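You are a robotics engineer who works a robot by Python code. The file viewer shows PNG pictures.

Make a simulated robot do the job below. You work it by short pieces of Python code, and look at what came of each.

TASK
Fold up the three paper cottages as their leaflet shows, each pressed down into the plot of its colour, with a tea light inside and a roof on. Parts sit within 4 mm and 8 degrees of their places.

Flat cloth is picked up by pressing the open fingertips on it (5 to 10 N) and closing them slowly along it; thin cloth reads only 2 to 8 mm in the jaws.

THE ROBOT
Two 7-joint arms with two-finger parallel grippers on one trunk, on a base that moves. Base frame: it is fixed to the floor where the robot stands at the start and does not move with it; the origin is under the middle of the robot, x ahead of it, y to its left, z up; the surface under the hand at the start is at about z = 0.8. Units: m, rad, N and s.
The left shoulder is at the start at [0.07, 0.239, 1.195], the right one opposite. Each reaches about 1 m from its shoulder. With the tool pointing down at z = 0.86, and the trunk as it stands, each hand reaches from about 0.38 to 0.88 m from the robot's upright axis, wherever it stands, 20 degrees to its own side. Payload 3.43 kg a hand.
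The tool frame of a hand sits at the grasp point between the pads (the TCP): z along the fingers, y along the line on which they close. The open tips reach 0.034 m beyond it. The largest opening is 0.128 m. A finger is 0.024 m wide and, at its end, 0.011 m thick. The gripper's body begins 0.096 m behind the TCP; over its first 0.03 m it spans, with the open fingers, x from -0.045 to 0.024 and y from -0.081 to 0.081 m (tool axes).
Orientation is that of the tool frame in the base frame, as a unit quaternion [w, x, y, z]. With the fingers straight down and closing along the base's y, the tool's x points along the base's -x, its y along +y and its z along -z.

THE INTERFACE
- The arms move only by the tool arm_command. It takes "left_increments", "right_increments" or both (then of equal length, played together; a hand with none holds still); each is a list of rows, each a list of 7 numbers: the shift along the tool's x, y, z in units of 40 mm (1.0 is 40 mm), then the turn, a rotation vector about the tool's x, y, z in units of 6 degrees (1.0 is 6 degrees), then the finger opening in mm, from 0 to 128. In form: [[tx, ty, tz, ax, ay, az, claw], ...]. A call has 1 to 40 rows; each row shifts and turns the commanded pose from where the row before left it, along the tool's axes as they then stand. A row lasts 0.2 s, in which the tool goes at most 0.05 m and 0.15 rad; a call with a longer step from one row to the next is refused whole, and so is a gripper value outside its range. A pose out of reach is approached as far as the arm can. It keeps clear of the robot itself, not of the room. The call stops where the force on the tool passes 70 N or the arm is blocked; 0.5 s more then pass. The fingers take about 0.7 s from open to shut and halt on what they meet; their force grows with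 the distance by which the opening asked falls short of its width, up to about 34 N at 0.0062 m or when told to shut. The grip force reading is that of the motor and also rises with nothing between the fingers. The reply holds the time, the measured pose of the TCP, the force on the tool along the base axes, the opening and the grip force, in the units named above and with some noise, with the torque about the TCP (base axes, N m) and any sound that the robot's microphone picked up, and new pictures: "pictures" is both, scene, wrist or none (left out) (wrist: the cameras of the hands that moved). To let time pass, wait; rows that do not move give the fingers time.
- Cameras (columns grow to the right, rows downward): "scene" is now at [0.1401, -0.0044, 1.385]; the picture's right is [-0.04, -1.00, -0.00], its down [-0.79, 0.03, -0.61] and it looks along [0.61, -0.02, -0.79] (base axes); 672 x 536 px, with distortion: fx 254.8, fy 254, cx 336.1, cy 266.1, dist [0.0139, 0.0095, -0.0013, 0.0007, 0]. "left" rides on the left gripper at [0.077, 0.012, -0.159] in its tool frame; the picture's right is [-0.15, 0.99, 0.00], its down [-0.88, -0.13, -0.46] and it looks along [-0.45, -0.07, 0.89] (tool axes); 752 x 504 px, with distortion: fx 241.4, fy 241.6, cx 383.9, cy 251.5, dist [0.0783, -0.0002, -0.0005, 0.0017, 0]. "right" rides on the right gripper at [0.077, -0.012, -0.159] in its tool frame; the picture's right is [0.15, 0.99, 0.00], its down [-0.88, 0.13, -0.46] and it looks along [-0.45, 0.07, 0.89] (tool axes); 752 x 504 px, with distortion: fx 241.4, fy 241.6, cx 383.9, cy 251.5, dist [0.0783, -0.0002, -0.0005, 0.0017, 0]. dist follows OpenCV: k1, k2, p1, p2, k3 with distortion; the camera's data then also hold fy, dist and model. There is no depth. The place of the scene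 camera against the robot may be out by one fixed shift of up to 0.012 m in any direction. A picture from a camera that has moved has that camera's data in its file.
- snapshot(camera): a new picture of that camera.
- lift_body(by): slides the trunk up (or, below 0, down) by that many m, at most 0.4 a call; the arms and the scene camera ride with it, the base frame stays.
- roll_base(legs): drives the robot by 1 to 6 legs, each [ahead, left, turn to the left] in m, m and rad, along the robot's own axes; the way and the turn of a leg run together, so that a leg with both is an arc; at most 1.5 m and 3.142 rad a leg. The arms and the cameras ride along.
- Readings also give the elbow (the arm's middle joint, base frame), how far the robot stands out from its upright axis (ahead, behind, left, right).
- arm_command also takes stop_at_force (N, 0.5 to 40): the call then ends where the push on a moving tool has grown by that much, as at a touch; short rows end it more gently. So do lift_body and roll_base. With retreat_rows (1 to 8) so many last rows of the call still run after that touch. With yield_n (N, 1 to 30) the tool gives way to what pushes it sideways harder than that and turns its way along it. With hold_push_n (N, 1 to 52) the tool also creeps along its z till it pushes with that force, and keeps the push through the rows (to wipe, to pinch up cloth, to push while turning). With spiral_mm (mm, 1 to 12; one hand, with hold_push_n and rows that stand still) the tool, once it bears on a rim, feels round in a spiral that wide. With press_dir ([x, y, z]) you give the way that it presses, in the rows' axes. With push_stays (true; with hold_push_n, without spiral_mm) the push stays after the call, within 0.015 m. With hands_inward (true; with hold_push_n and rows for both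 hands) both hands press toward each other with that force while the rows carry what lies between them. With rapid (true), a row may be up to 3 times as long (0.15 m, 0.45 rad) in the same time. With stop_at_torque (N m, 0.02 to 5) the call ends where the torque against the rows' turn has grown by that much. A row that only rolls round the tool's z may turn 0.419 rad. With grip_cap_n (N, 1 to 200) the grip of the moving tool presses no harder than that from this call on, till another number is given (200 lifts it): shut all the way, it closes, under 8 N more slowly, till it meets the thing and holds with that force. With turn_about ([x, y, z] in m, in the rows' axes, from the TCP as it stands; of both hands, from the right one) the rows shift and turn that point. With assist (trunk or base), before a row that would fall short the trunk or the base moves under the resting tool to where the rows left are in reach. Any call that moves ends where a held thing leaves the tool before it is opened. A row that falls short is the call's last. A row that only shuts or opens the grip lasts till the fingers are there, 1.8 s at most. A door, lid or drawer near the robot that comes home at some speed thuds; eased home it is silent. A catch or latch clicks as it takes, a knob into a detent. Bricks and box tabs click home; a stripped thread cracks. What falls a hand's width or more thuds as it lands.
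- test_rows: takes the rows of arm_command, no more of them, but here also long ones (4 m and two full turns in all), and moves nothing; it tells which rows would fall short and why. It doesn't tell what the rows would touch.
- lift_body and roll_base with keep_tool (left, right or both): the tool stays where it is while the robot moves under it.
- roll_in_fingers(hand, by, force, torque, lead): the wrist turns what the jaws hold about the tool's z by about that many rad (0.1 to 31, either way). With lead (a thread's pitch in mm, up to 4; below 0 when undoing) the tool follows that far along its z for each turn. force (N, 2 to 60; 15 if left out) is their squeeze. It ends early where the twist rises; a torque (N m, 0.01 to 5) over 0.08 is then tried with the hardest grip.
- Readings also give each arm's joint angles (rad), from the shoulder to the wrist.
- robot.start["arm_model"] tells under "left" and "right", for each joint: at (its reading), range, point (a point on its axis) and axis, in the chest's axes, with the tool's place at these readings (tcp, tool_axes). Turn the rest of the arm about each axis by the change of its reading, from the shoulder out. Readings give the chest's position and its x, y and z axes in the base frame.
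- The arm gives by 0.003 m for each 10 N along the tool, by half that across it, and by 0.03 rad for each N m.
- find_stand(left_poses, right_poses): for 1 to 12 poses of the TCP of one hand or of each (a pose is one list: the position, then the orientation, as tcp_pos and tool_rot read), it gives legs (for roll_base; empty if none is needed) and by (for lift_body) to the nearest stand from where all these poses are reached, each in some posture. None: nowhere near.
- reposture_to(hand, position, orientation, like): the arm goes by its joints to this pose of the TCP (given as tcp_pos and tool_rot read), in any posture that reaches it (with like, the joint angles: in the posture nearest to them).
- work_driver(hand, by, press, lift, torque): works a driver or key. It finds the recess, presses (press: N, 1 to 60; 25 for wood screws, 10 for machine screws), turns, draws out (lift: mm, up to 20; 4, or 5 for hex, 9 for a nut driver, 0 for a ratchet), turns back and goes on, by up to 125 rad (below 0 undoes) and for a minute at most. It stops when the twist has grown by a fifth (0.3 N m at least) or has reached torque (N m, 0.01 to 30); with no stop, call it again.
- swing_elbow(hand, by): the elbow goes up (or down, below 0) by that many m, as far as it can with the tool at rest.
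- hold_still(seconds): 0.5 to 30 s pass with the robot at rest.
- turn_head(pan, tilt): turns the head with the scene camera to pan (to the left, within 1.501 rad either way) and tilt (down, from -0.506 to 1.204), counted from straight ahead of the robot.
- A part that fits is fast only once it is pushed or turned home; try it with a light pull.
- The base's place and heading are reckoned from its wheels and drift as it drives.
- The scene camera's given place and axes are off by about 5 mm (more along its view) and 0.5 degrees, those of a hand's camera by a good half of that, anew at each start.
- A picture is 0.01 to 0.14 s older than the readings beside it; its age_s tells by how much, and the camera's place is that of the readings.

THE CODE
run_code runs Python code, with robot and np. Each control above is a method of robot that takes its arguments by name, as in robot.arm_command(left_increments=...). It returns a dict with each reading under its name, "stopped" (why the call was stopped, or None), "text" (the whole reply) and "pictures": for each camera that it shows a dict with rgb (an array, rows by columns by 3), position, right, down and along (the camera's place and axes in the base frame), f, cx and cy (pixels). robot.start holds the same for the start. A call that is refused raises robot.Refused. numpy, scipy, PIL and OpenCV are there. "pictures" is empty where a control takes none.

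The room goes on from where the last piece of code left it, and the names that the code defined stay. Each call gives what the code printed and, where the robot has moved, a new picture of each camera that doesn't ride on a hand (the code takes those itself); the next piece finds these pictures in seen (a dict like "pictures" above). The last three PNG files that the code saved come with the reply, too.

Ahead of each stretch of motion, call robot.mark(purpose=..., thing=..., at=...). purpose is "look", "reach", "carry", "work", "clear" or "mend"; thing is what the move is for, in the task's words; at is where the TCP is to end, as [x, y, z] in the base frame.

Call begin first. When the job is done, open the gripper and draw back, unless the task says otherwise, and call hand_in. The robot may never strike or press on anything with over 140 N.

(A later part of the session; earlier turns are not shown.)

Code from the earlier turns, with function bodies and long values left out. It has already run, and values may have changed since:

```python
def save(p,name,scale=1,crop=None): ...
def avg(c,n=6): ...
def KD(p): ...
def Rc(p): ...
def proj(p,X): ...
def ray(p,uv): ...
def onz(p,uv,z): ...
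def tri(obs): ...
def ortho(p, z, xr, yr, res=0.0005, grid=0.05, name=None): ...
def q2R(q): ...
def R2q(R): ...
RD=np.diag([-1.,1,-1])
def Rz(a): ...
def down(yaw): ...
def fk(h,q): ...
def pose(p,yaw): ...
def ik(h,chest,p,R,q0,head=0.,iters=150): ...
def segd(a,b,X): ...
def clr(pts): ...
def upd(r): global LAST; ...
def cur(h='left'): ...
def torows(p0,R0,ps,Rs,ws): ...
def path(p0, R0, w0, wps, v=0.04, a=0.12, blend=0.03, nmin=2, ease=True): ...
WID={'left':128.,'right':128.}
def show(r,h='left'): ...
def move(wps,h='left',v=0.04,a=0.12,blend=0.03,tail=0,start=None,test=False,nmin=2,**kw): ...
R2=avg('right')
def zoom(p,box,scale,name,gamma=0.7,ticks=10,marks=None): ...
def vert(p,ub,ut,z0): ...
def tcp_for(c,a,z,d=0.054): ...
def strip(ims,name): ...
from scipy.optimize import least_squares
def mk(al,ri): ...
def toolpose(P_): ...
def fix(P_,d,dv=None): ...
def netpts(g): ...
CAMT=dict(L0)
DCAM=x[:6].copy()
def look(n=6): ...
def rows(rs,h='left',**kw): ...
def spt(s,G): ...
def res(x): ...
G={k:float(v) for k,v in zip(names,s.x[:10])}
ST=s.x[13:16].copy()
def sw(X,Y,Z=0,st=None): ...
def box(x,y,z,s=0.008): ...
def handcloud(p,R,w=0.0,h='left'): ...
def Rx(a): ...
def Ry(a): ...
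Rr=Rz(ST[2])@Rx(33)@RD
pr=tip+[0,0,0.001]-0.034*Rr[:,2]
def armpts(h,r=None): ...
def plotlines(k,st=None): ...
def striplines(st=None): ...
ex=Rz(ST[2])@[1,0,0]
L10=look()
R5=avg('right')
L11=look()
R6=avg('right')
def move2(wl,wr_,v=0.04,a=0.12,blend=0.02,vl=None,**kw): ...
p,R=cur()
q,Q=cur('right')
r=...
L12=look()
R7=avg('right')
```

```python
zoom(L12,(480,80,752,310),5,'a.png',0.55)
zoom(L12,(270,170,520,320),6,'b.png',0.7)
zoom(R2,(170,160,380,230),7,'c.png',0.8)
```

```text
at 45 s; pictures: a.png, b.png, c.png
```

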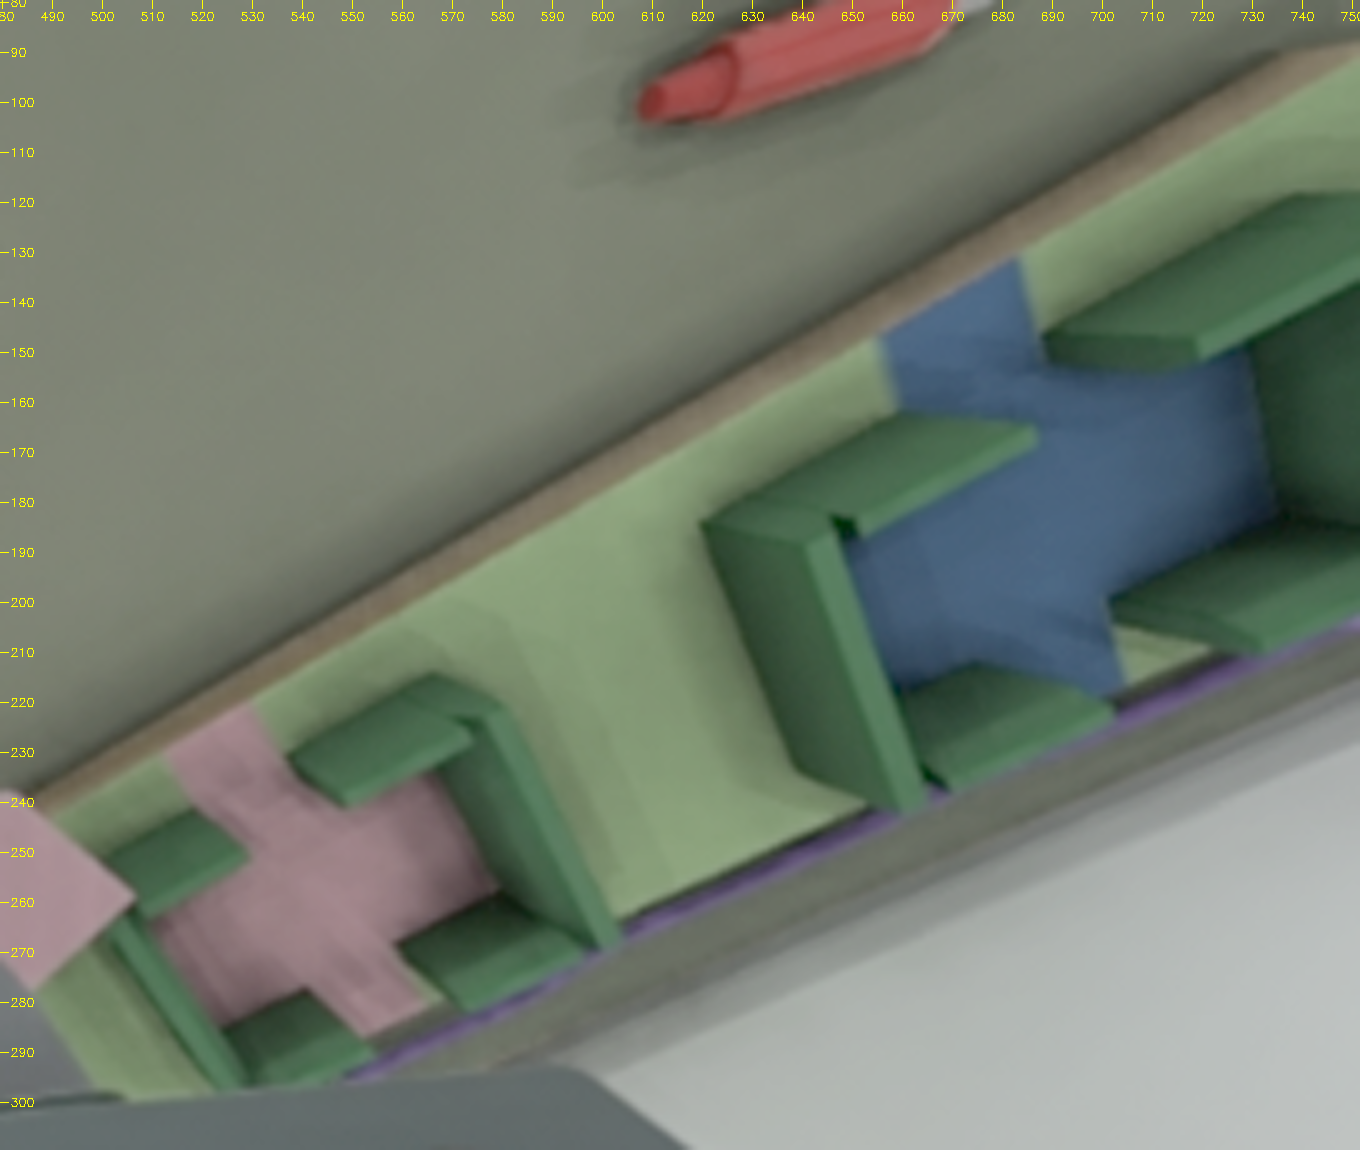

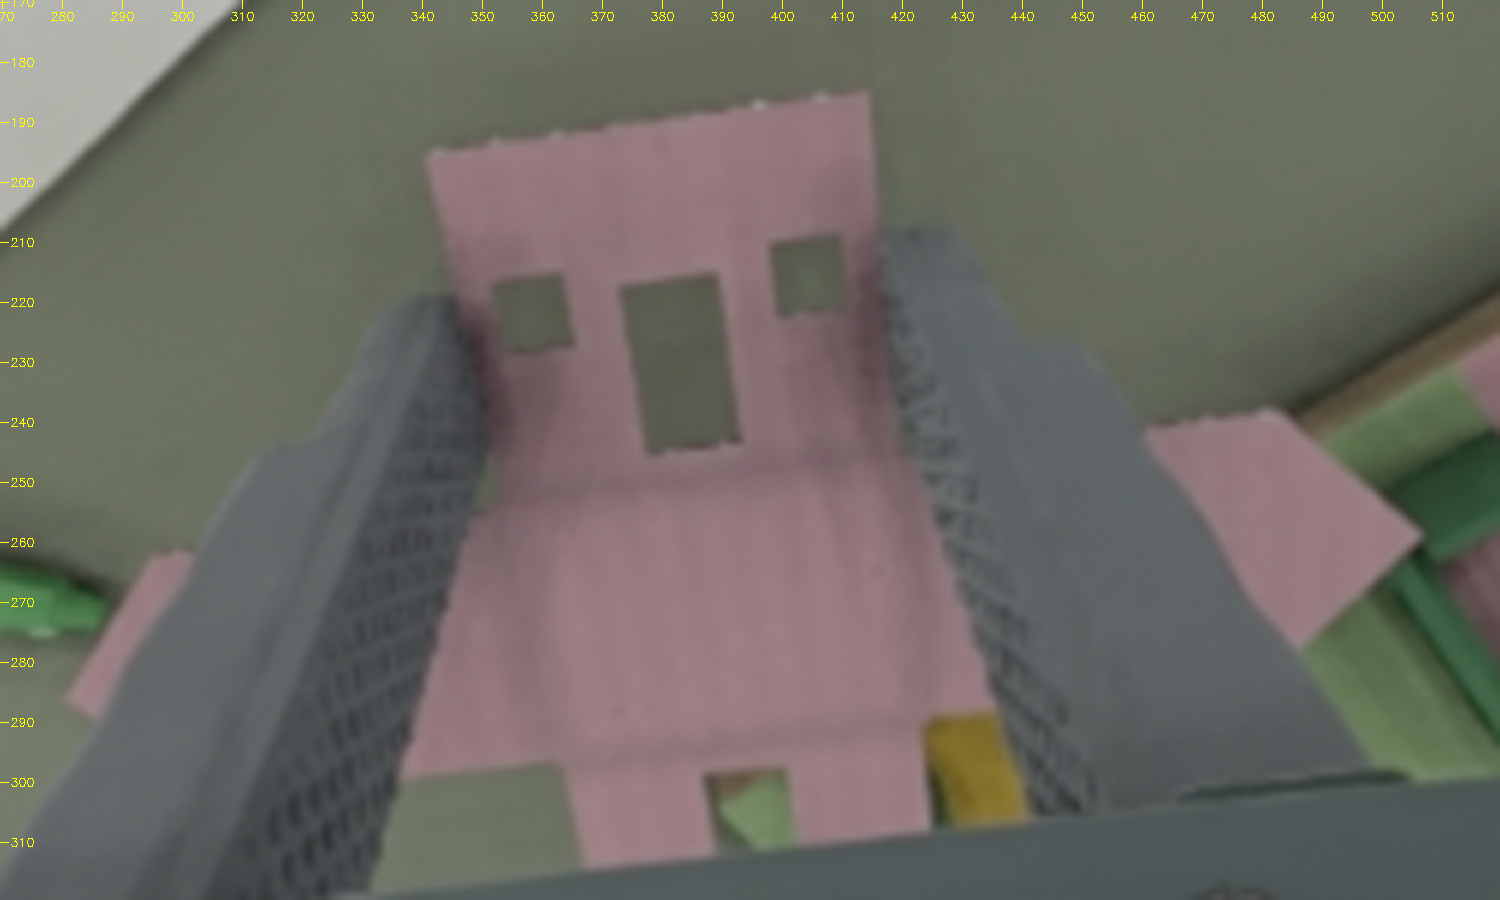

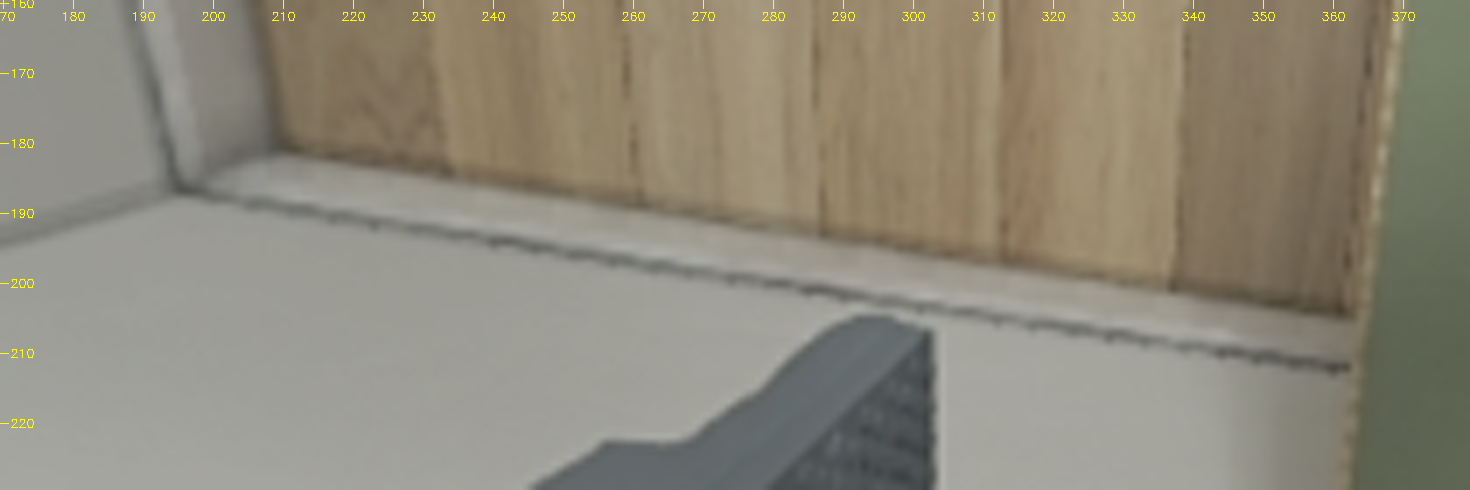

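```python
G['zs']=0.8122
def fitstrip(P_,o,st0=None):
    def res(x):
        X=np.array([sw(*spt(s,G),st=x[:3]) for s in o])+[0,0,x[3]]
        return np.r_[((proj(P_,X)-np.array(list(o.values())))/0.6).ravel(),x[3]/0.0007]
    s=least_squares(res,np.r_[ST if st0 is None else st0,0],x_scale=[1e-3,1e-3,1,1e-3],loss='soft_l1'); print('strip',s.x,'cost',round(s.cost,1),len(s.fun)); return s.x[:3]
ST=fitstrip(L12,{'-SX,P+g,0':(683,130.5),'-SX,P-g,0':(655,147),'-ox,P+g,0':(688,146.7),'-ox,P-g,0':(659.5,162),'-ox,P-oy,0':(619.3,184),'-ox,P-oy,H':(640,188.7),'ox,P-oy,0':(638.5,233.5),'ox,P-oy,H':(659,243),'ix,P+g,0':(701,200),'ix,P-g,0':(676,212),'ix,P+iy,0':(735,183),
 '-SX,g,0':(529.5,220.3),'-SX,-g,0':(512.5,230.7),'-ox,g,0':(537,231.3),'-ox,-g,0':(518.3,241.3),'-ox,oy,0':(566.5,214),'ox,oy,H':(604,267.5),'ix,g,0':(558.5,268.7),'ix,-g,0':(541,277.3),'ix,iy,0':(579,257.3),'SX,-g,0':(553.5,286.7),'SX,g,0':(567.5,280)})
CT_=fix(CAMT,DCAM)
def intool(uv,z=0.0335):
    d=ray(CT_,uv); t=(z-CT_['position'][2])/d[:,2]; return CT_['position']+d*t[:,None]
X=intool([[340.5,194.8],[414.3,184.7],[363.3,297],[423.3,289.3],[506.7,259.3],[280.5,286.7]]); print(X)
print('skirting foot',onz(R2,[[210,181],[361,204.5]],0.0),'top',onz(R2,[[195,186.5],[361,212]],0.09))
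print('table back',onz(R2,[[356,285.5],[440,291.5]],0.8), onz(L12,[[600,283],[750,217]],0.8))
```

```text
strip [ 0.8251 -0.3273 -6.2023  0.0017] cost 27.6 45
[[ 0.0315 -0.0285  0.0335]
 [ 0.0309  0.0291  0.0335]
 [-0.0689 -0.0291  0.0335]
 [-0.0682  0.0292  0.0335]
 [-0.0459  0.1032  0.0335]
 [-0.0452 -0.1033  0.0335]]
skirting foot [[ 0.7808 -1.6902  0.    ]
 [ 0.8552 -0.8726  0.    ]] top [[ 0.7934 -1.7103  0.09  ]
 [ 0.8716 -0.8652  0.09  ]]
table back [[ 0.8694 -0.8228  0.8   ]
 [ 0.8768 -0.5707  0.8   ]] [[ 0.9161 -0.2957  0.8   ]
 [ 0.928  -0.17    0.8   ]]
at 45 s; pictures: none, as the robot has not moved
```

```python
def over(k,d,z,st=None):
    p=sw(-d,k*G['P'],0,st); p[2]=z; return p
tg=over(0,0.0452,0.873)
robot.mark(purpose="carry",thing="pink paper cottage",at=[float(tg[0]),float(tg[1]),0.8665])
r=move([(tg+[-0.03,-0.02,0.018],down(ST[2]-6),45),(tg,down(ST[2]),45)],v=0.025,a=0.09,blend=0.015)
L13=look(); print(cur()[0],tg); print(r['left_elbow'])
zoom(L13,(170,130,620,330),4,'a.png',0.6,marks=striplines()); zoom(L13,(170,130,620,330),4,'b.png',0.6)
R8=avg('right'); zoom(R8,(360,110,560,250),7,'c.png',0.7)
```

```text
t 47.8 stopped None p [ 0.7789 -0.3218  0.8713] yaw -6.54 zax [ 0.  0. -1.] F [-0.3, -0.1, 0.7] T [0.0, -0.01, 0.0] w 0.0569 gf 9.7
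   > left joints allow a turn about the tool's z of: [0.698, -5.236]
[ 0.7817 -0.3214  0.8722] [ 0.7802 -0.3224  0.873 ]
[0.6044, -0.0882, 1.2833]
at 48 s; pictures: scene, a.png, b.png, c.png
```

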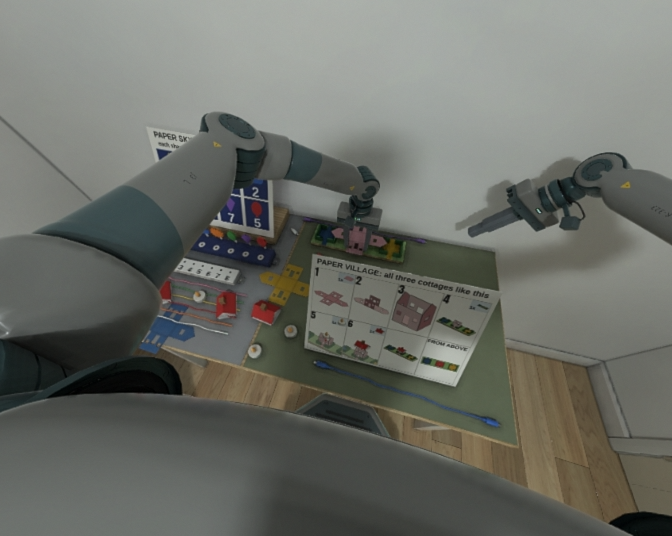

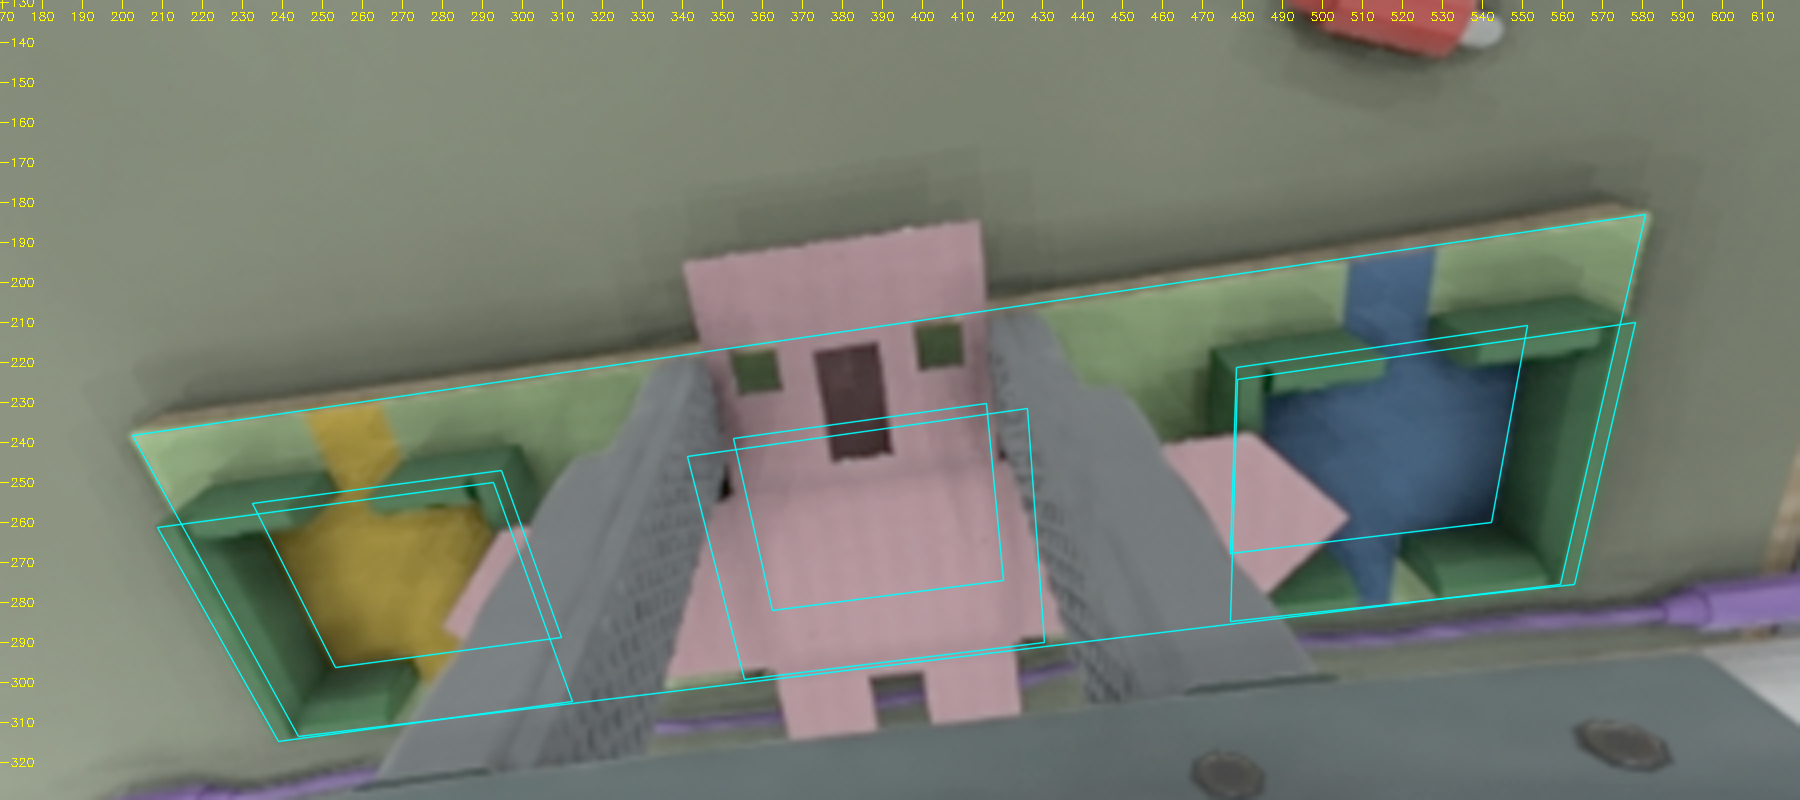

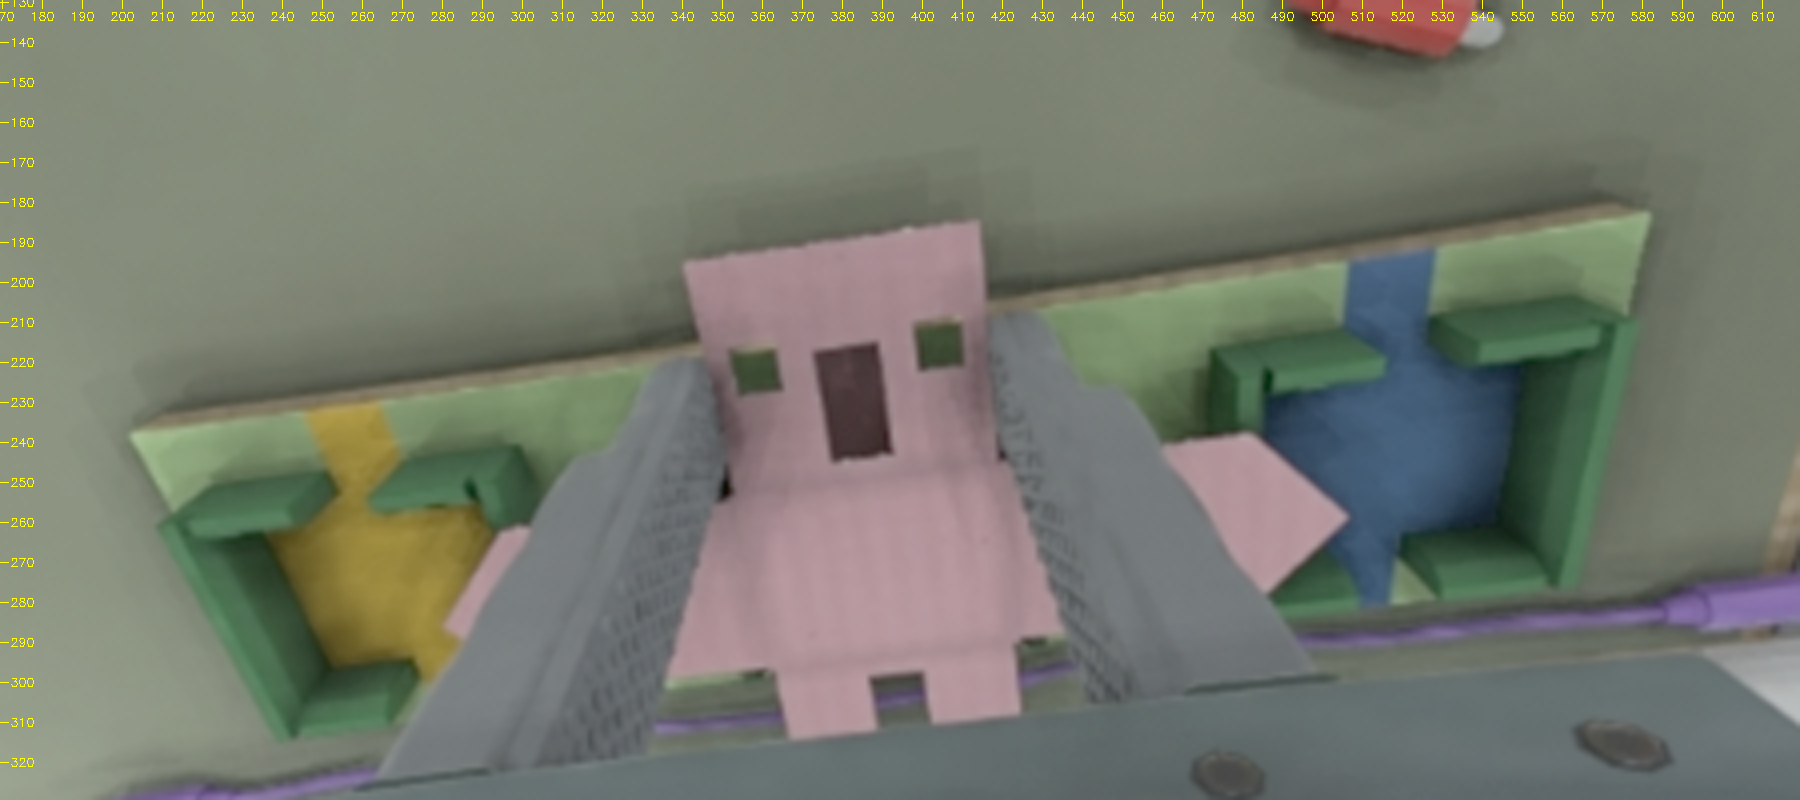

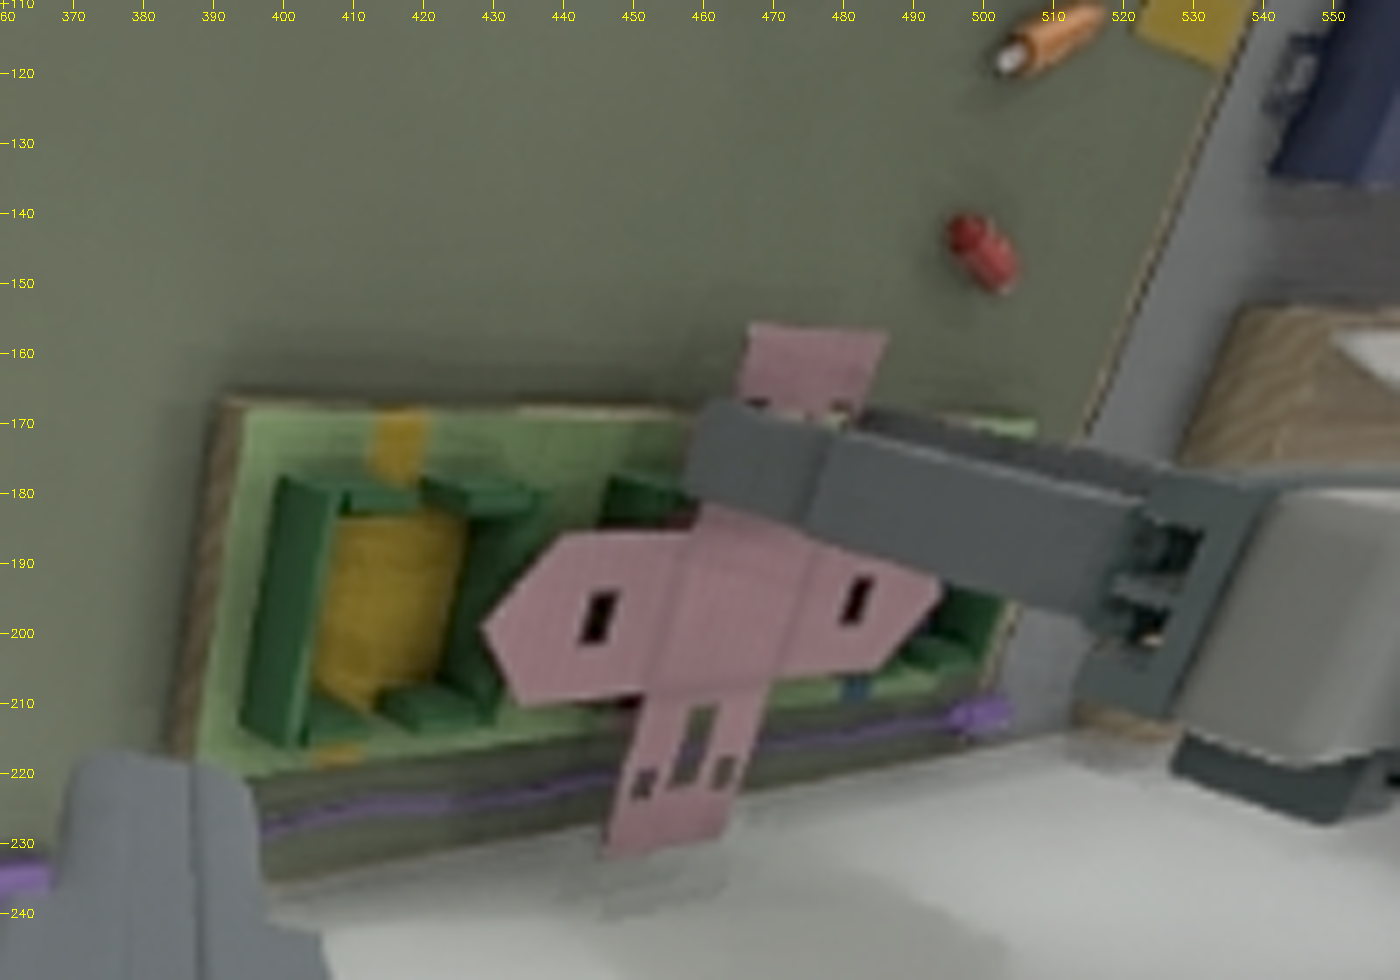

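```python
ST=fitstrip(L13,{'-SX,SY,0':(582,182.3),'-SX,-SY,0':(201.7,237.5),'-SX,P+g,0':(528.3,191),'-SX,P-g,0':(506,194.5),'-ox,P+g,0':(526.5,208.5),'-ox,P-oy,0':(472,216.7),'-ox,P+oy,H':(578.5,209.3),'ox,P+oy,H':(563.5,276.3),'ix,P+g,0':(519,263.5),'ix,P+iy,0':(545.5,260.5),
 '-SX,-P+g,0':(265,229.7),'-SX,-P-g,0':(246.3,232.5),'-ox,-P+oy,0':(299,240.7),'-ox,-P-oy,H':(209,260.5),'ox,-P-oy,H':(239.5,314.5),'ix,-P-g,0':(273,294),'ix,-P-iy,0':(252,296)})
p,R=cur(); print('plot centre in tool',R.T@(sw(0,0,G['H'])-p),'yaw',np.degrees(np.arctan2(-R[0,1],R[1,1])))
```

```text
strip [ 0.8247 -0.327  -6.3015  0.0004] cost 12.3 35
plot centre in tool [-0.0434 -0.0008  0.0398] yaw -6.438246667011084
at 48 s; pictures: none, as the robot has not moved
```

```python
r=rows([[0.0018/0.04,-0.0009/0.04,0.003/0.04,0,0,-0.1/6,45],[0,0,0.0022/0.04,0,0,0,45],[0,0,0,0,0,0,45]])
print(r['left_ft_force'])
r=rows([[0,0,0,0,0,0,68]])
look(3); p,R=cur()
tg=over(0,0.0,0.878)
robot.mark(purpose="work",thing="pink paper cottage",at=[float(tg[0]),float(tg[1]),0.847])
r=move([(p+[0,0,0.014],down(ST[2]),66),(tg+[0,0,0.003],down(ST[2]),10),(tg,down(ST[2]),10)],v=0.015,blend=0.006)
L14=look(); print(cur()[0],tg)
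zoom(L14,(170,110,620,330),4,'a.png',0.6,marks=striplines()); zoom(L14,(270,130,500,300),7,'b.png',0.6)
```

```text
t 48.5 stopped None p [ 0.7784 -0.3234  0.8668] yaw -6.07 zax [-0.002 -0.004 -1.   ] F [0.2, 0.3, 0.1] T [0.03, 0.01, 0.01] w 0.0569 gf 9.8
   > left joints allow a turn about the tool's z of: [0.698, -5.236]
[0.2, 0.3, 0.1]
t 49.1 stopped None p [ 0.7781 -0.3237  0.8664] yaw -6.07 zax [-0.002 -0.004 -1.   ] F [0.0, -0.1, 0.4] T [0.02, 0.04, 0.01] w 0.0675 gf 0.1
   > left joints allow a turn about the tool's z of: [0.698, -5.236]
t 51.4 stopped None p [ 0.8225 -0.326   0.8787] yaw -6.19 zax [-0.002  0.002 -1.   ] F [0.4, 0.4, -0.1] T [-0.04, 0.0, -0.01] w 0.0425 gf 0.1
   > left joints allow a turn about the tool's z of: [0.524, -5.411]
[ 0.8241 -0.3273  0.879 ] [ 0.8247 -0.327   0.878 ]
at 53 s; pictures: scene, a.png, b.png
```

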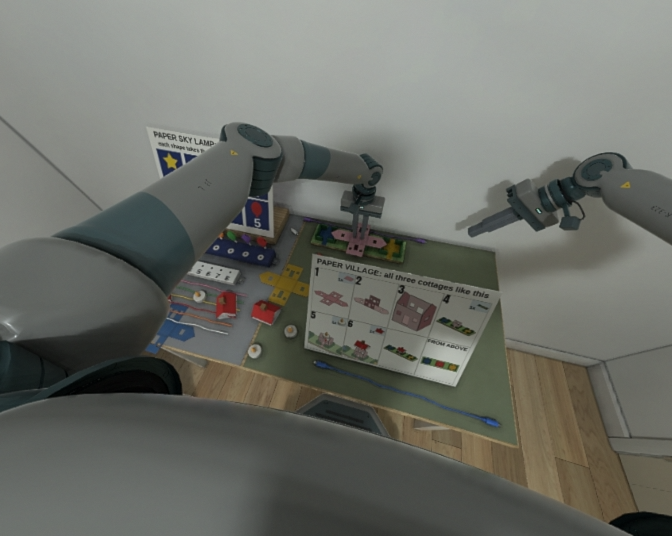

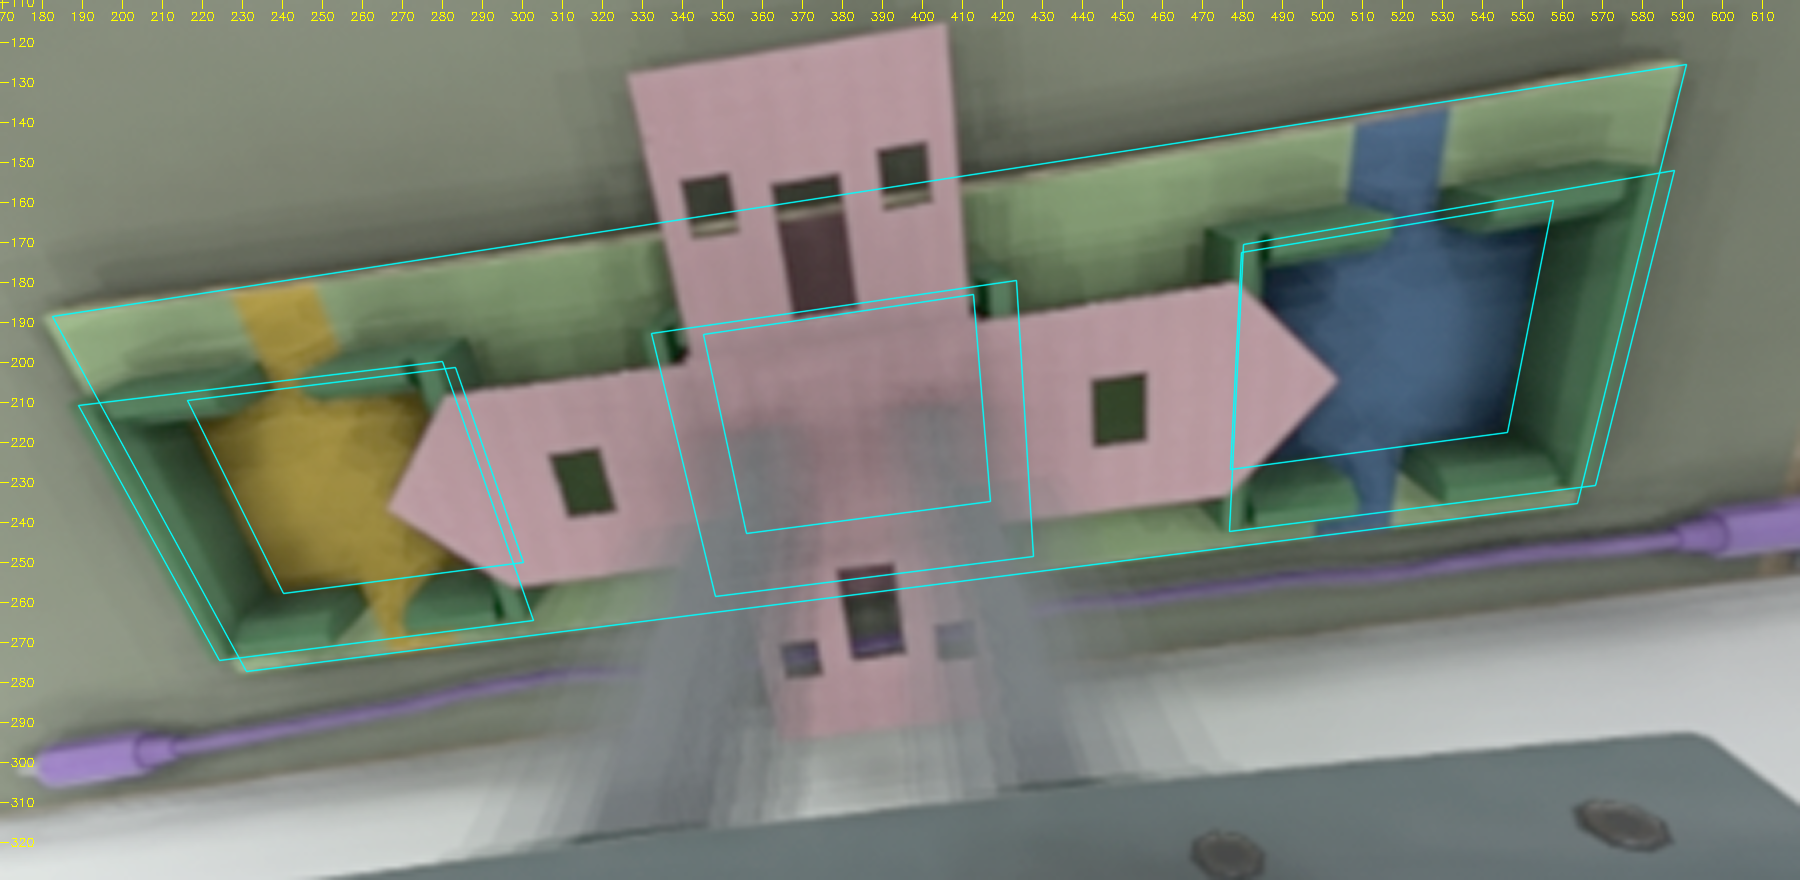

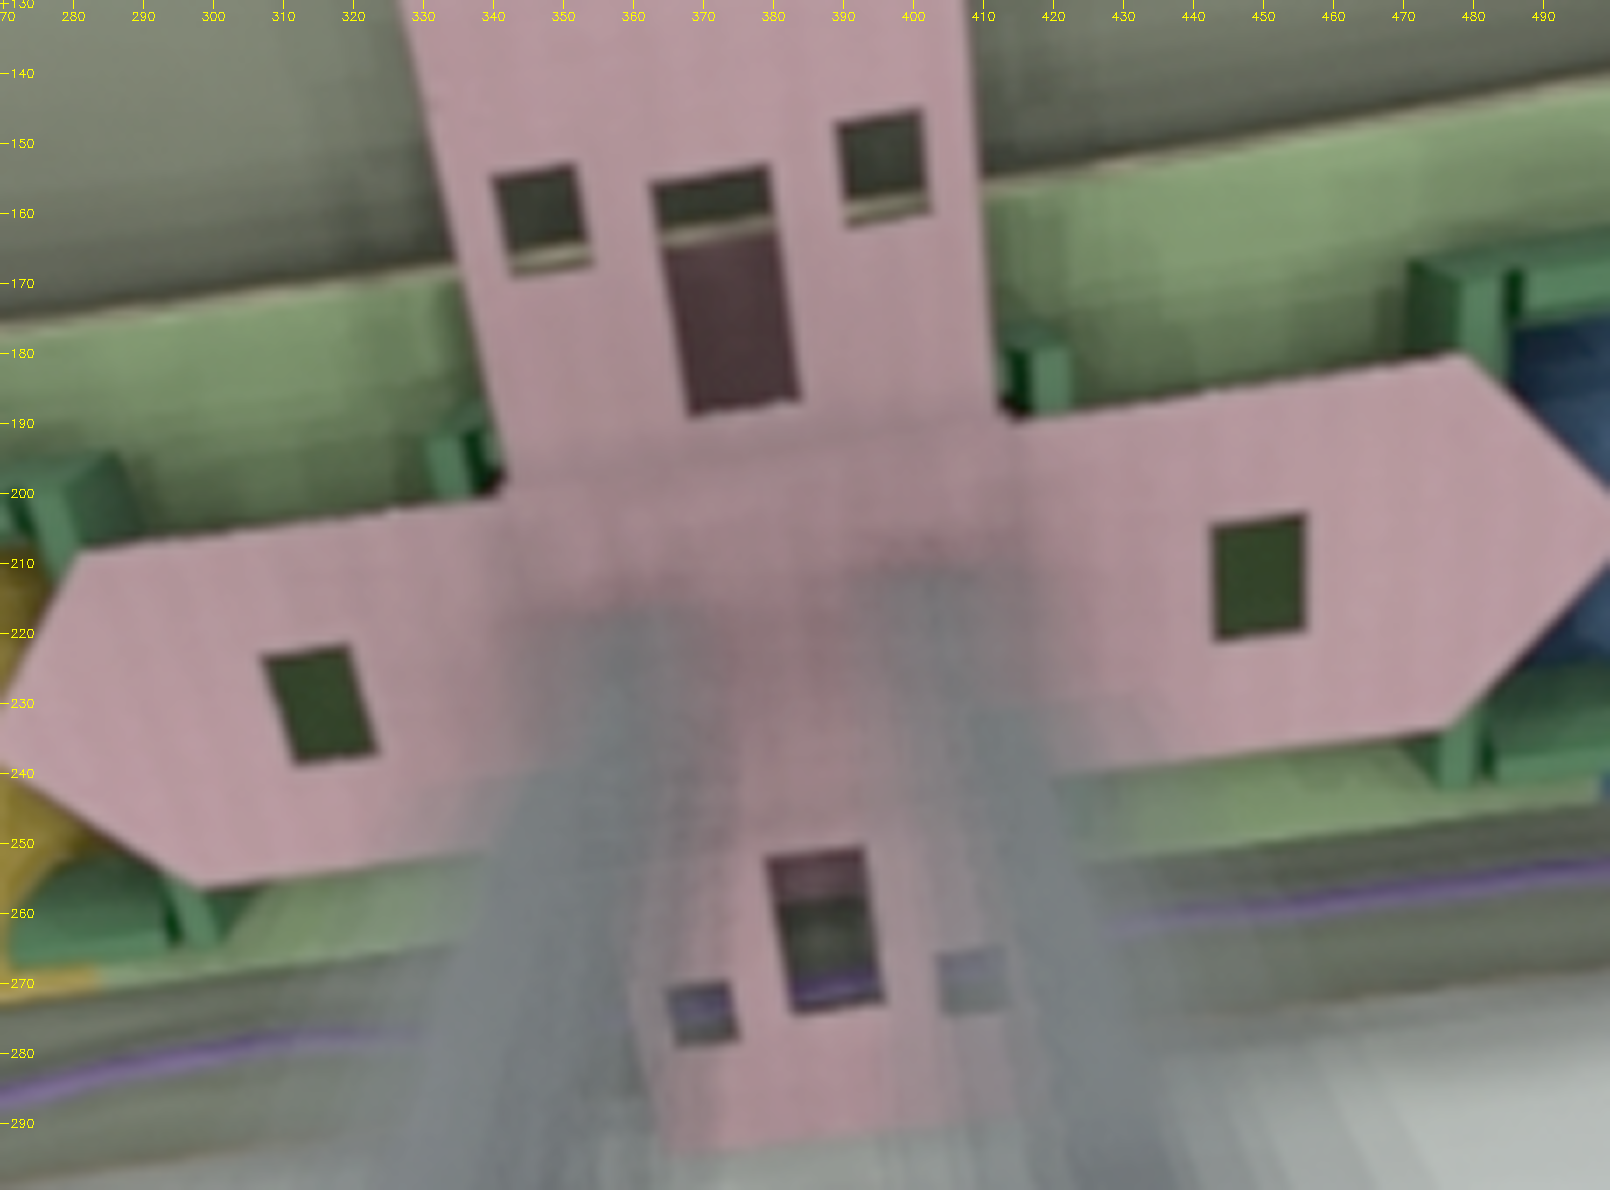

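```python
look(3); p,R=cur()
r=move([([tg[0],tg[1],0.869],down(ST[2]),10),([tg[0],tg[1],0.859],down(ST[2]),10)],v=0.004,blend=0.002,stop_at_force=14,grip_cap_n=200)
L15=look(); zoom(L15,(240,100,540,330),5,'a.png',0.6)
R8=avg('right'); zoom(R8,(360,110,560,250),7,'c.png',0.7)
```

```text
t 55.5 stopped stopped in row 8 (left hand): the force on the tool changed by as much as was asked; the commanded pose now lies on the row's line, as far along as the tool got p [ 0.8251 -0.3285  0.8687] yaw -6.77 zax [ 0.004 -0.006 -1.   ] F [-1.1, -1.0, 2.3] T [0.02, 0.04, 0.04] w 0.0105 gf 0.0
   > left joints allow a turn about the tool's z of: [0.524, -5.585]
   > stopped in row 8 (left hand): the force on the tool changed by as much as was asked; the commanded pose now lies on the row's line, as far along as the tool got
at 56 s; pictures: scene, a.png, c.png
```

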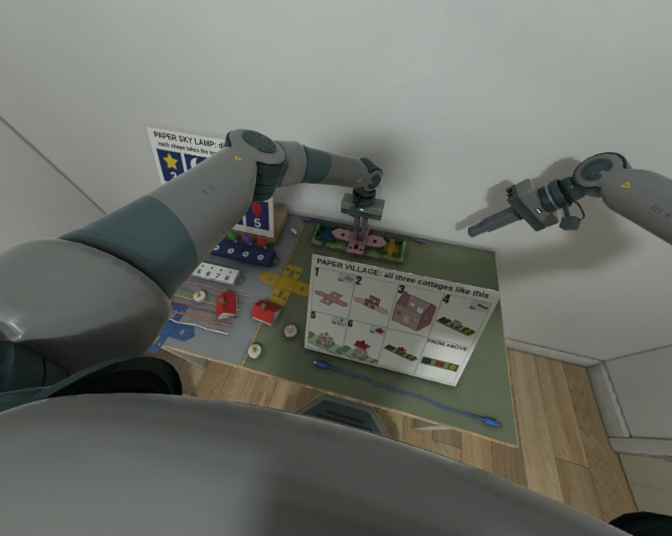

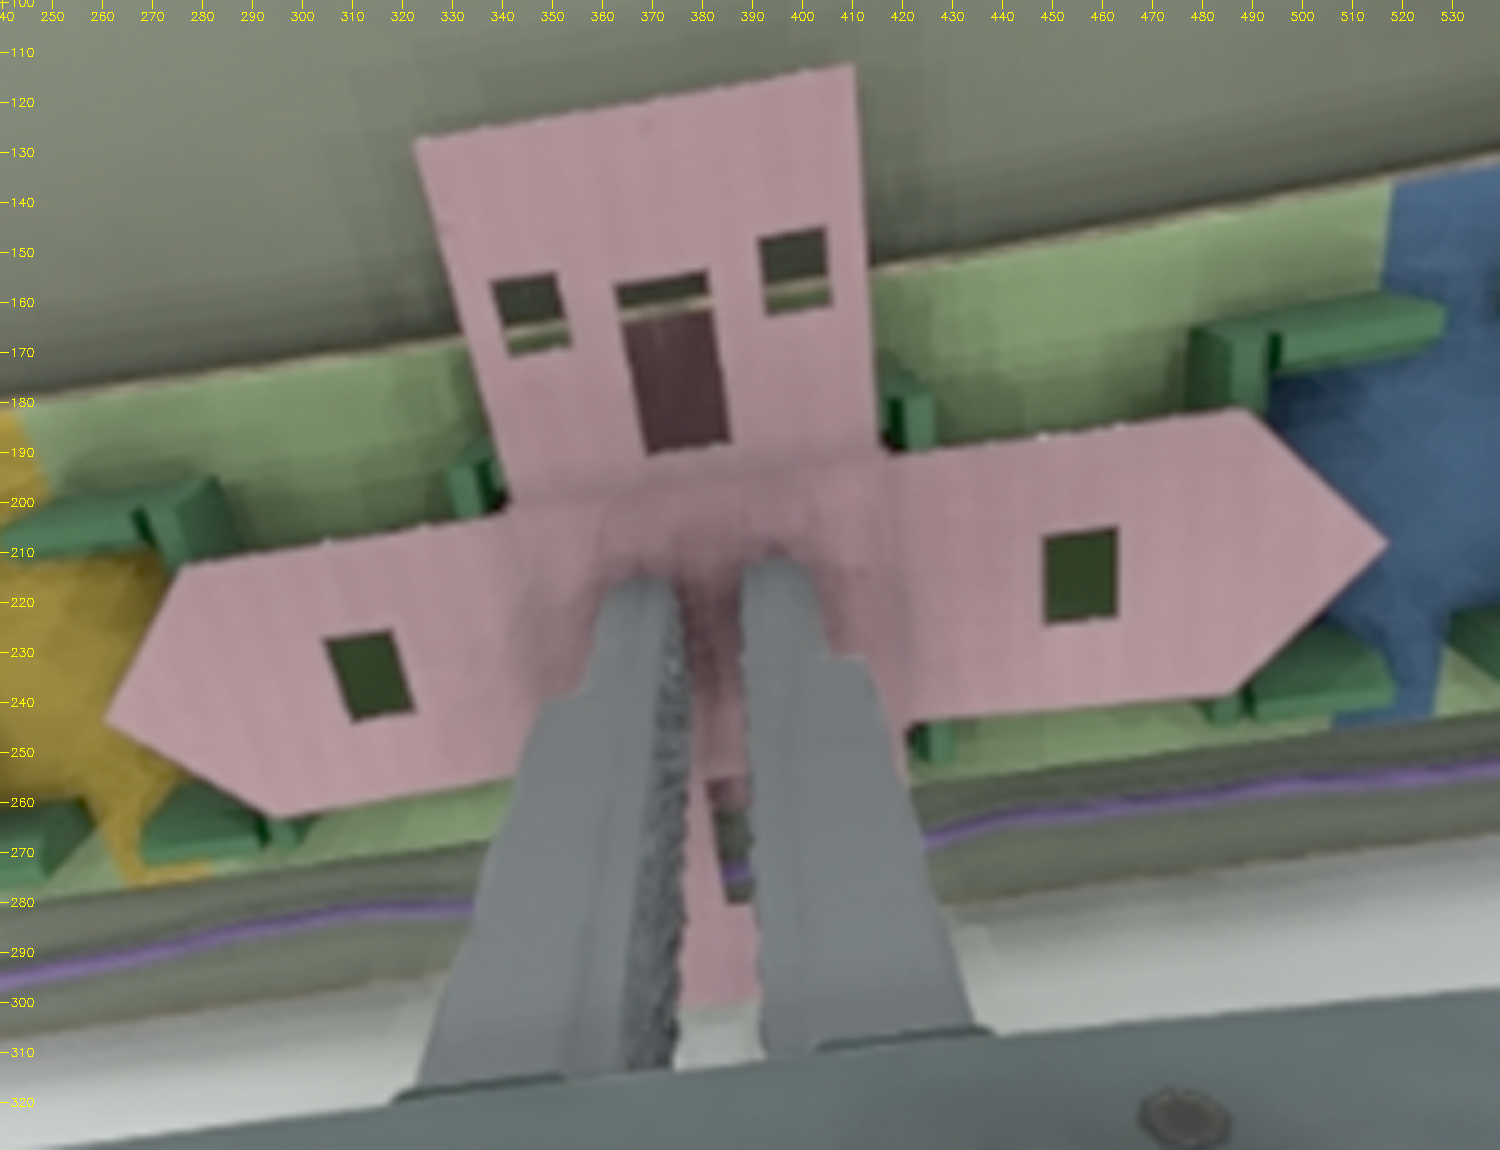

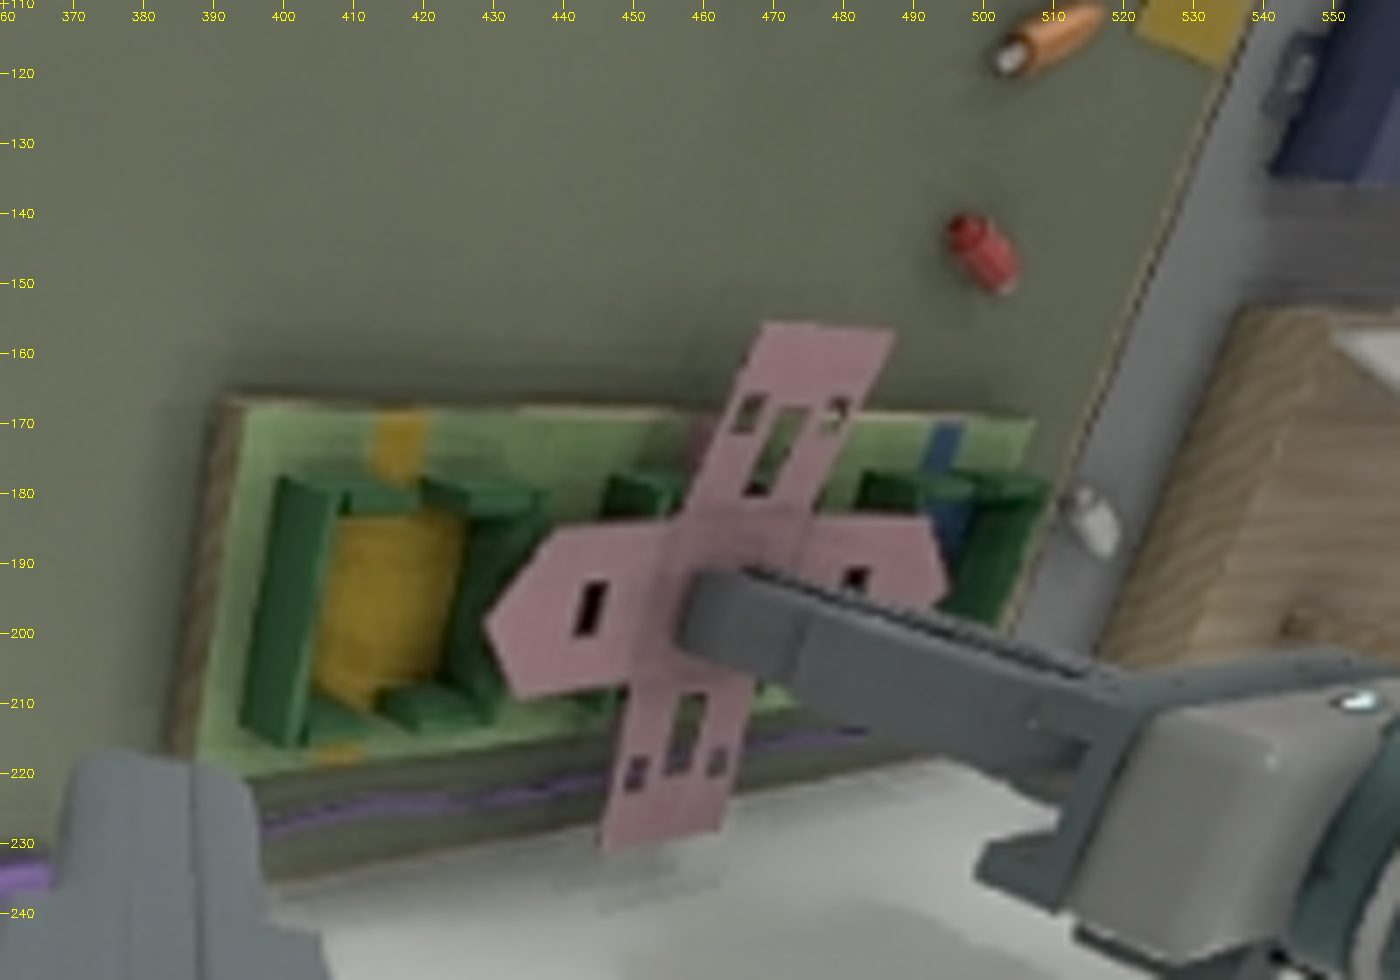

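```python
p,R=cur(); print(p)
r=move([([tg[0],tg[1],0.856],down(ST[2]),10)],v=0.0025,stop_at_force=32,tail=2)
L15=look(); zoom(L15,(240,100,540,330),5,'a.png',0.6)
R8=avg('right'); zoom(R8,(360,110,560,250),7,'c.png',0.7)
```

```text
[ 0.8249 -0.3284  0.8681]
t 57.7 stopped None p [ 0.8256 -0.3276  0.8609] yaw -6.42 zax [ 0.003 -0.01  -1.   ] F [1.5, -4.1, 15.6] T [-0.04, -0.02, -0.09] w 0.0102 gf 0.0
   > left joints allow a turn about the tool's z of: [0.524, -5.585]
at 59 s; pictures: scene, a.png, c.png
```

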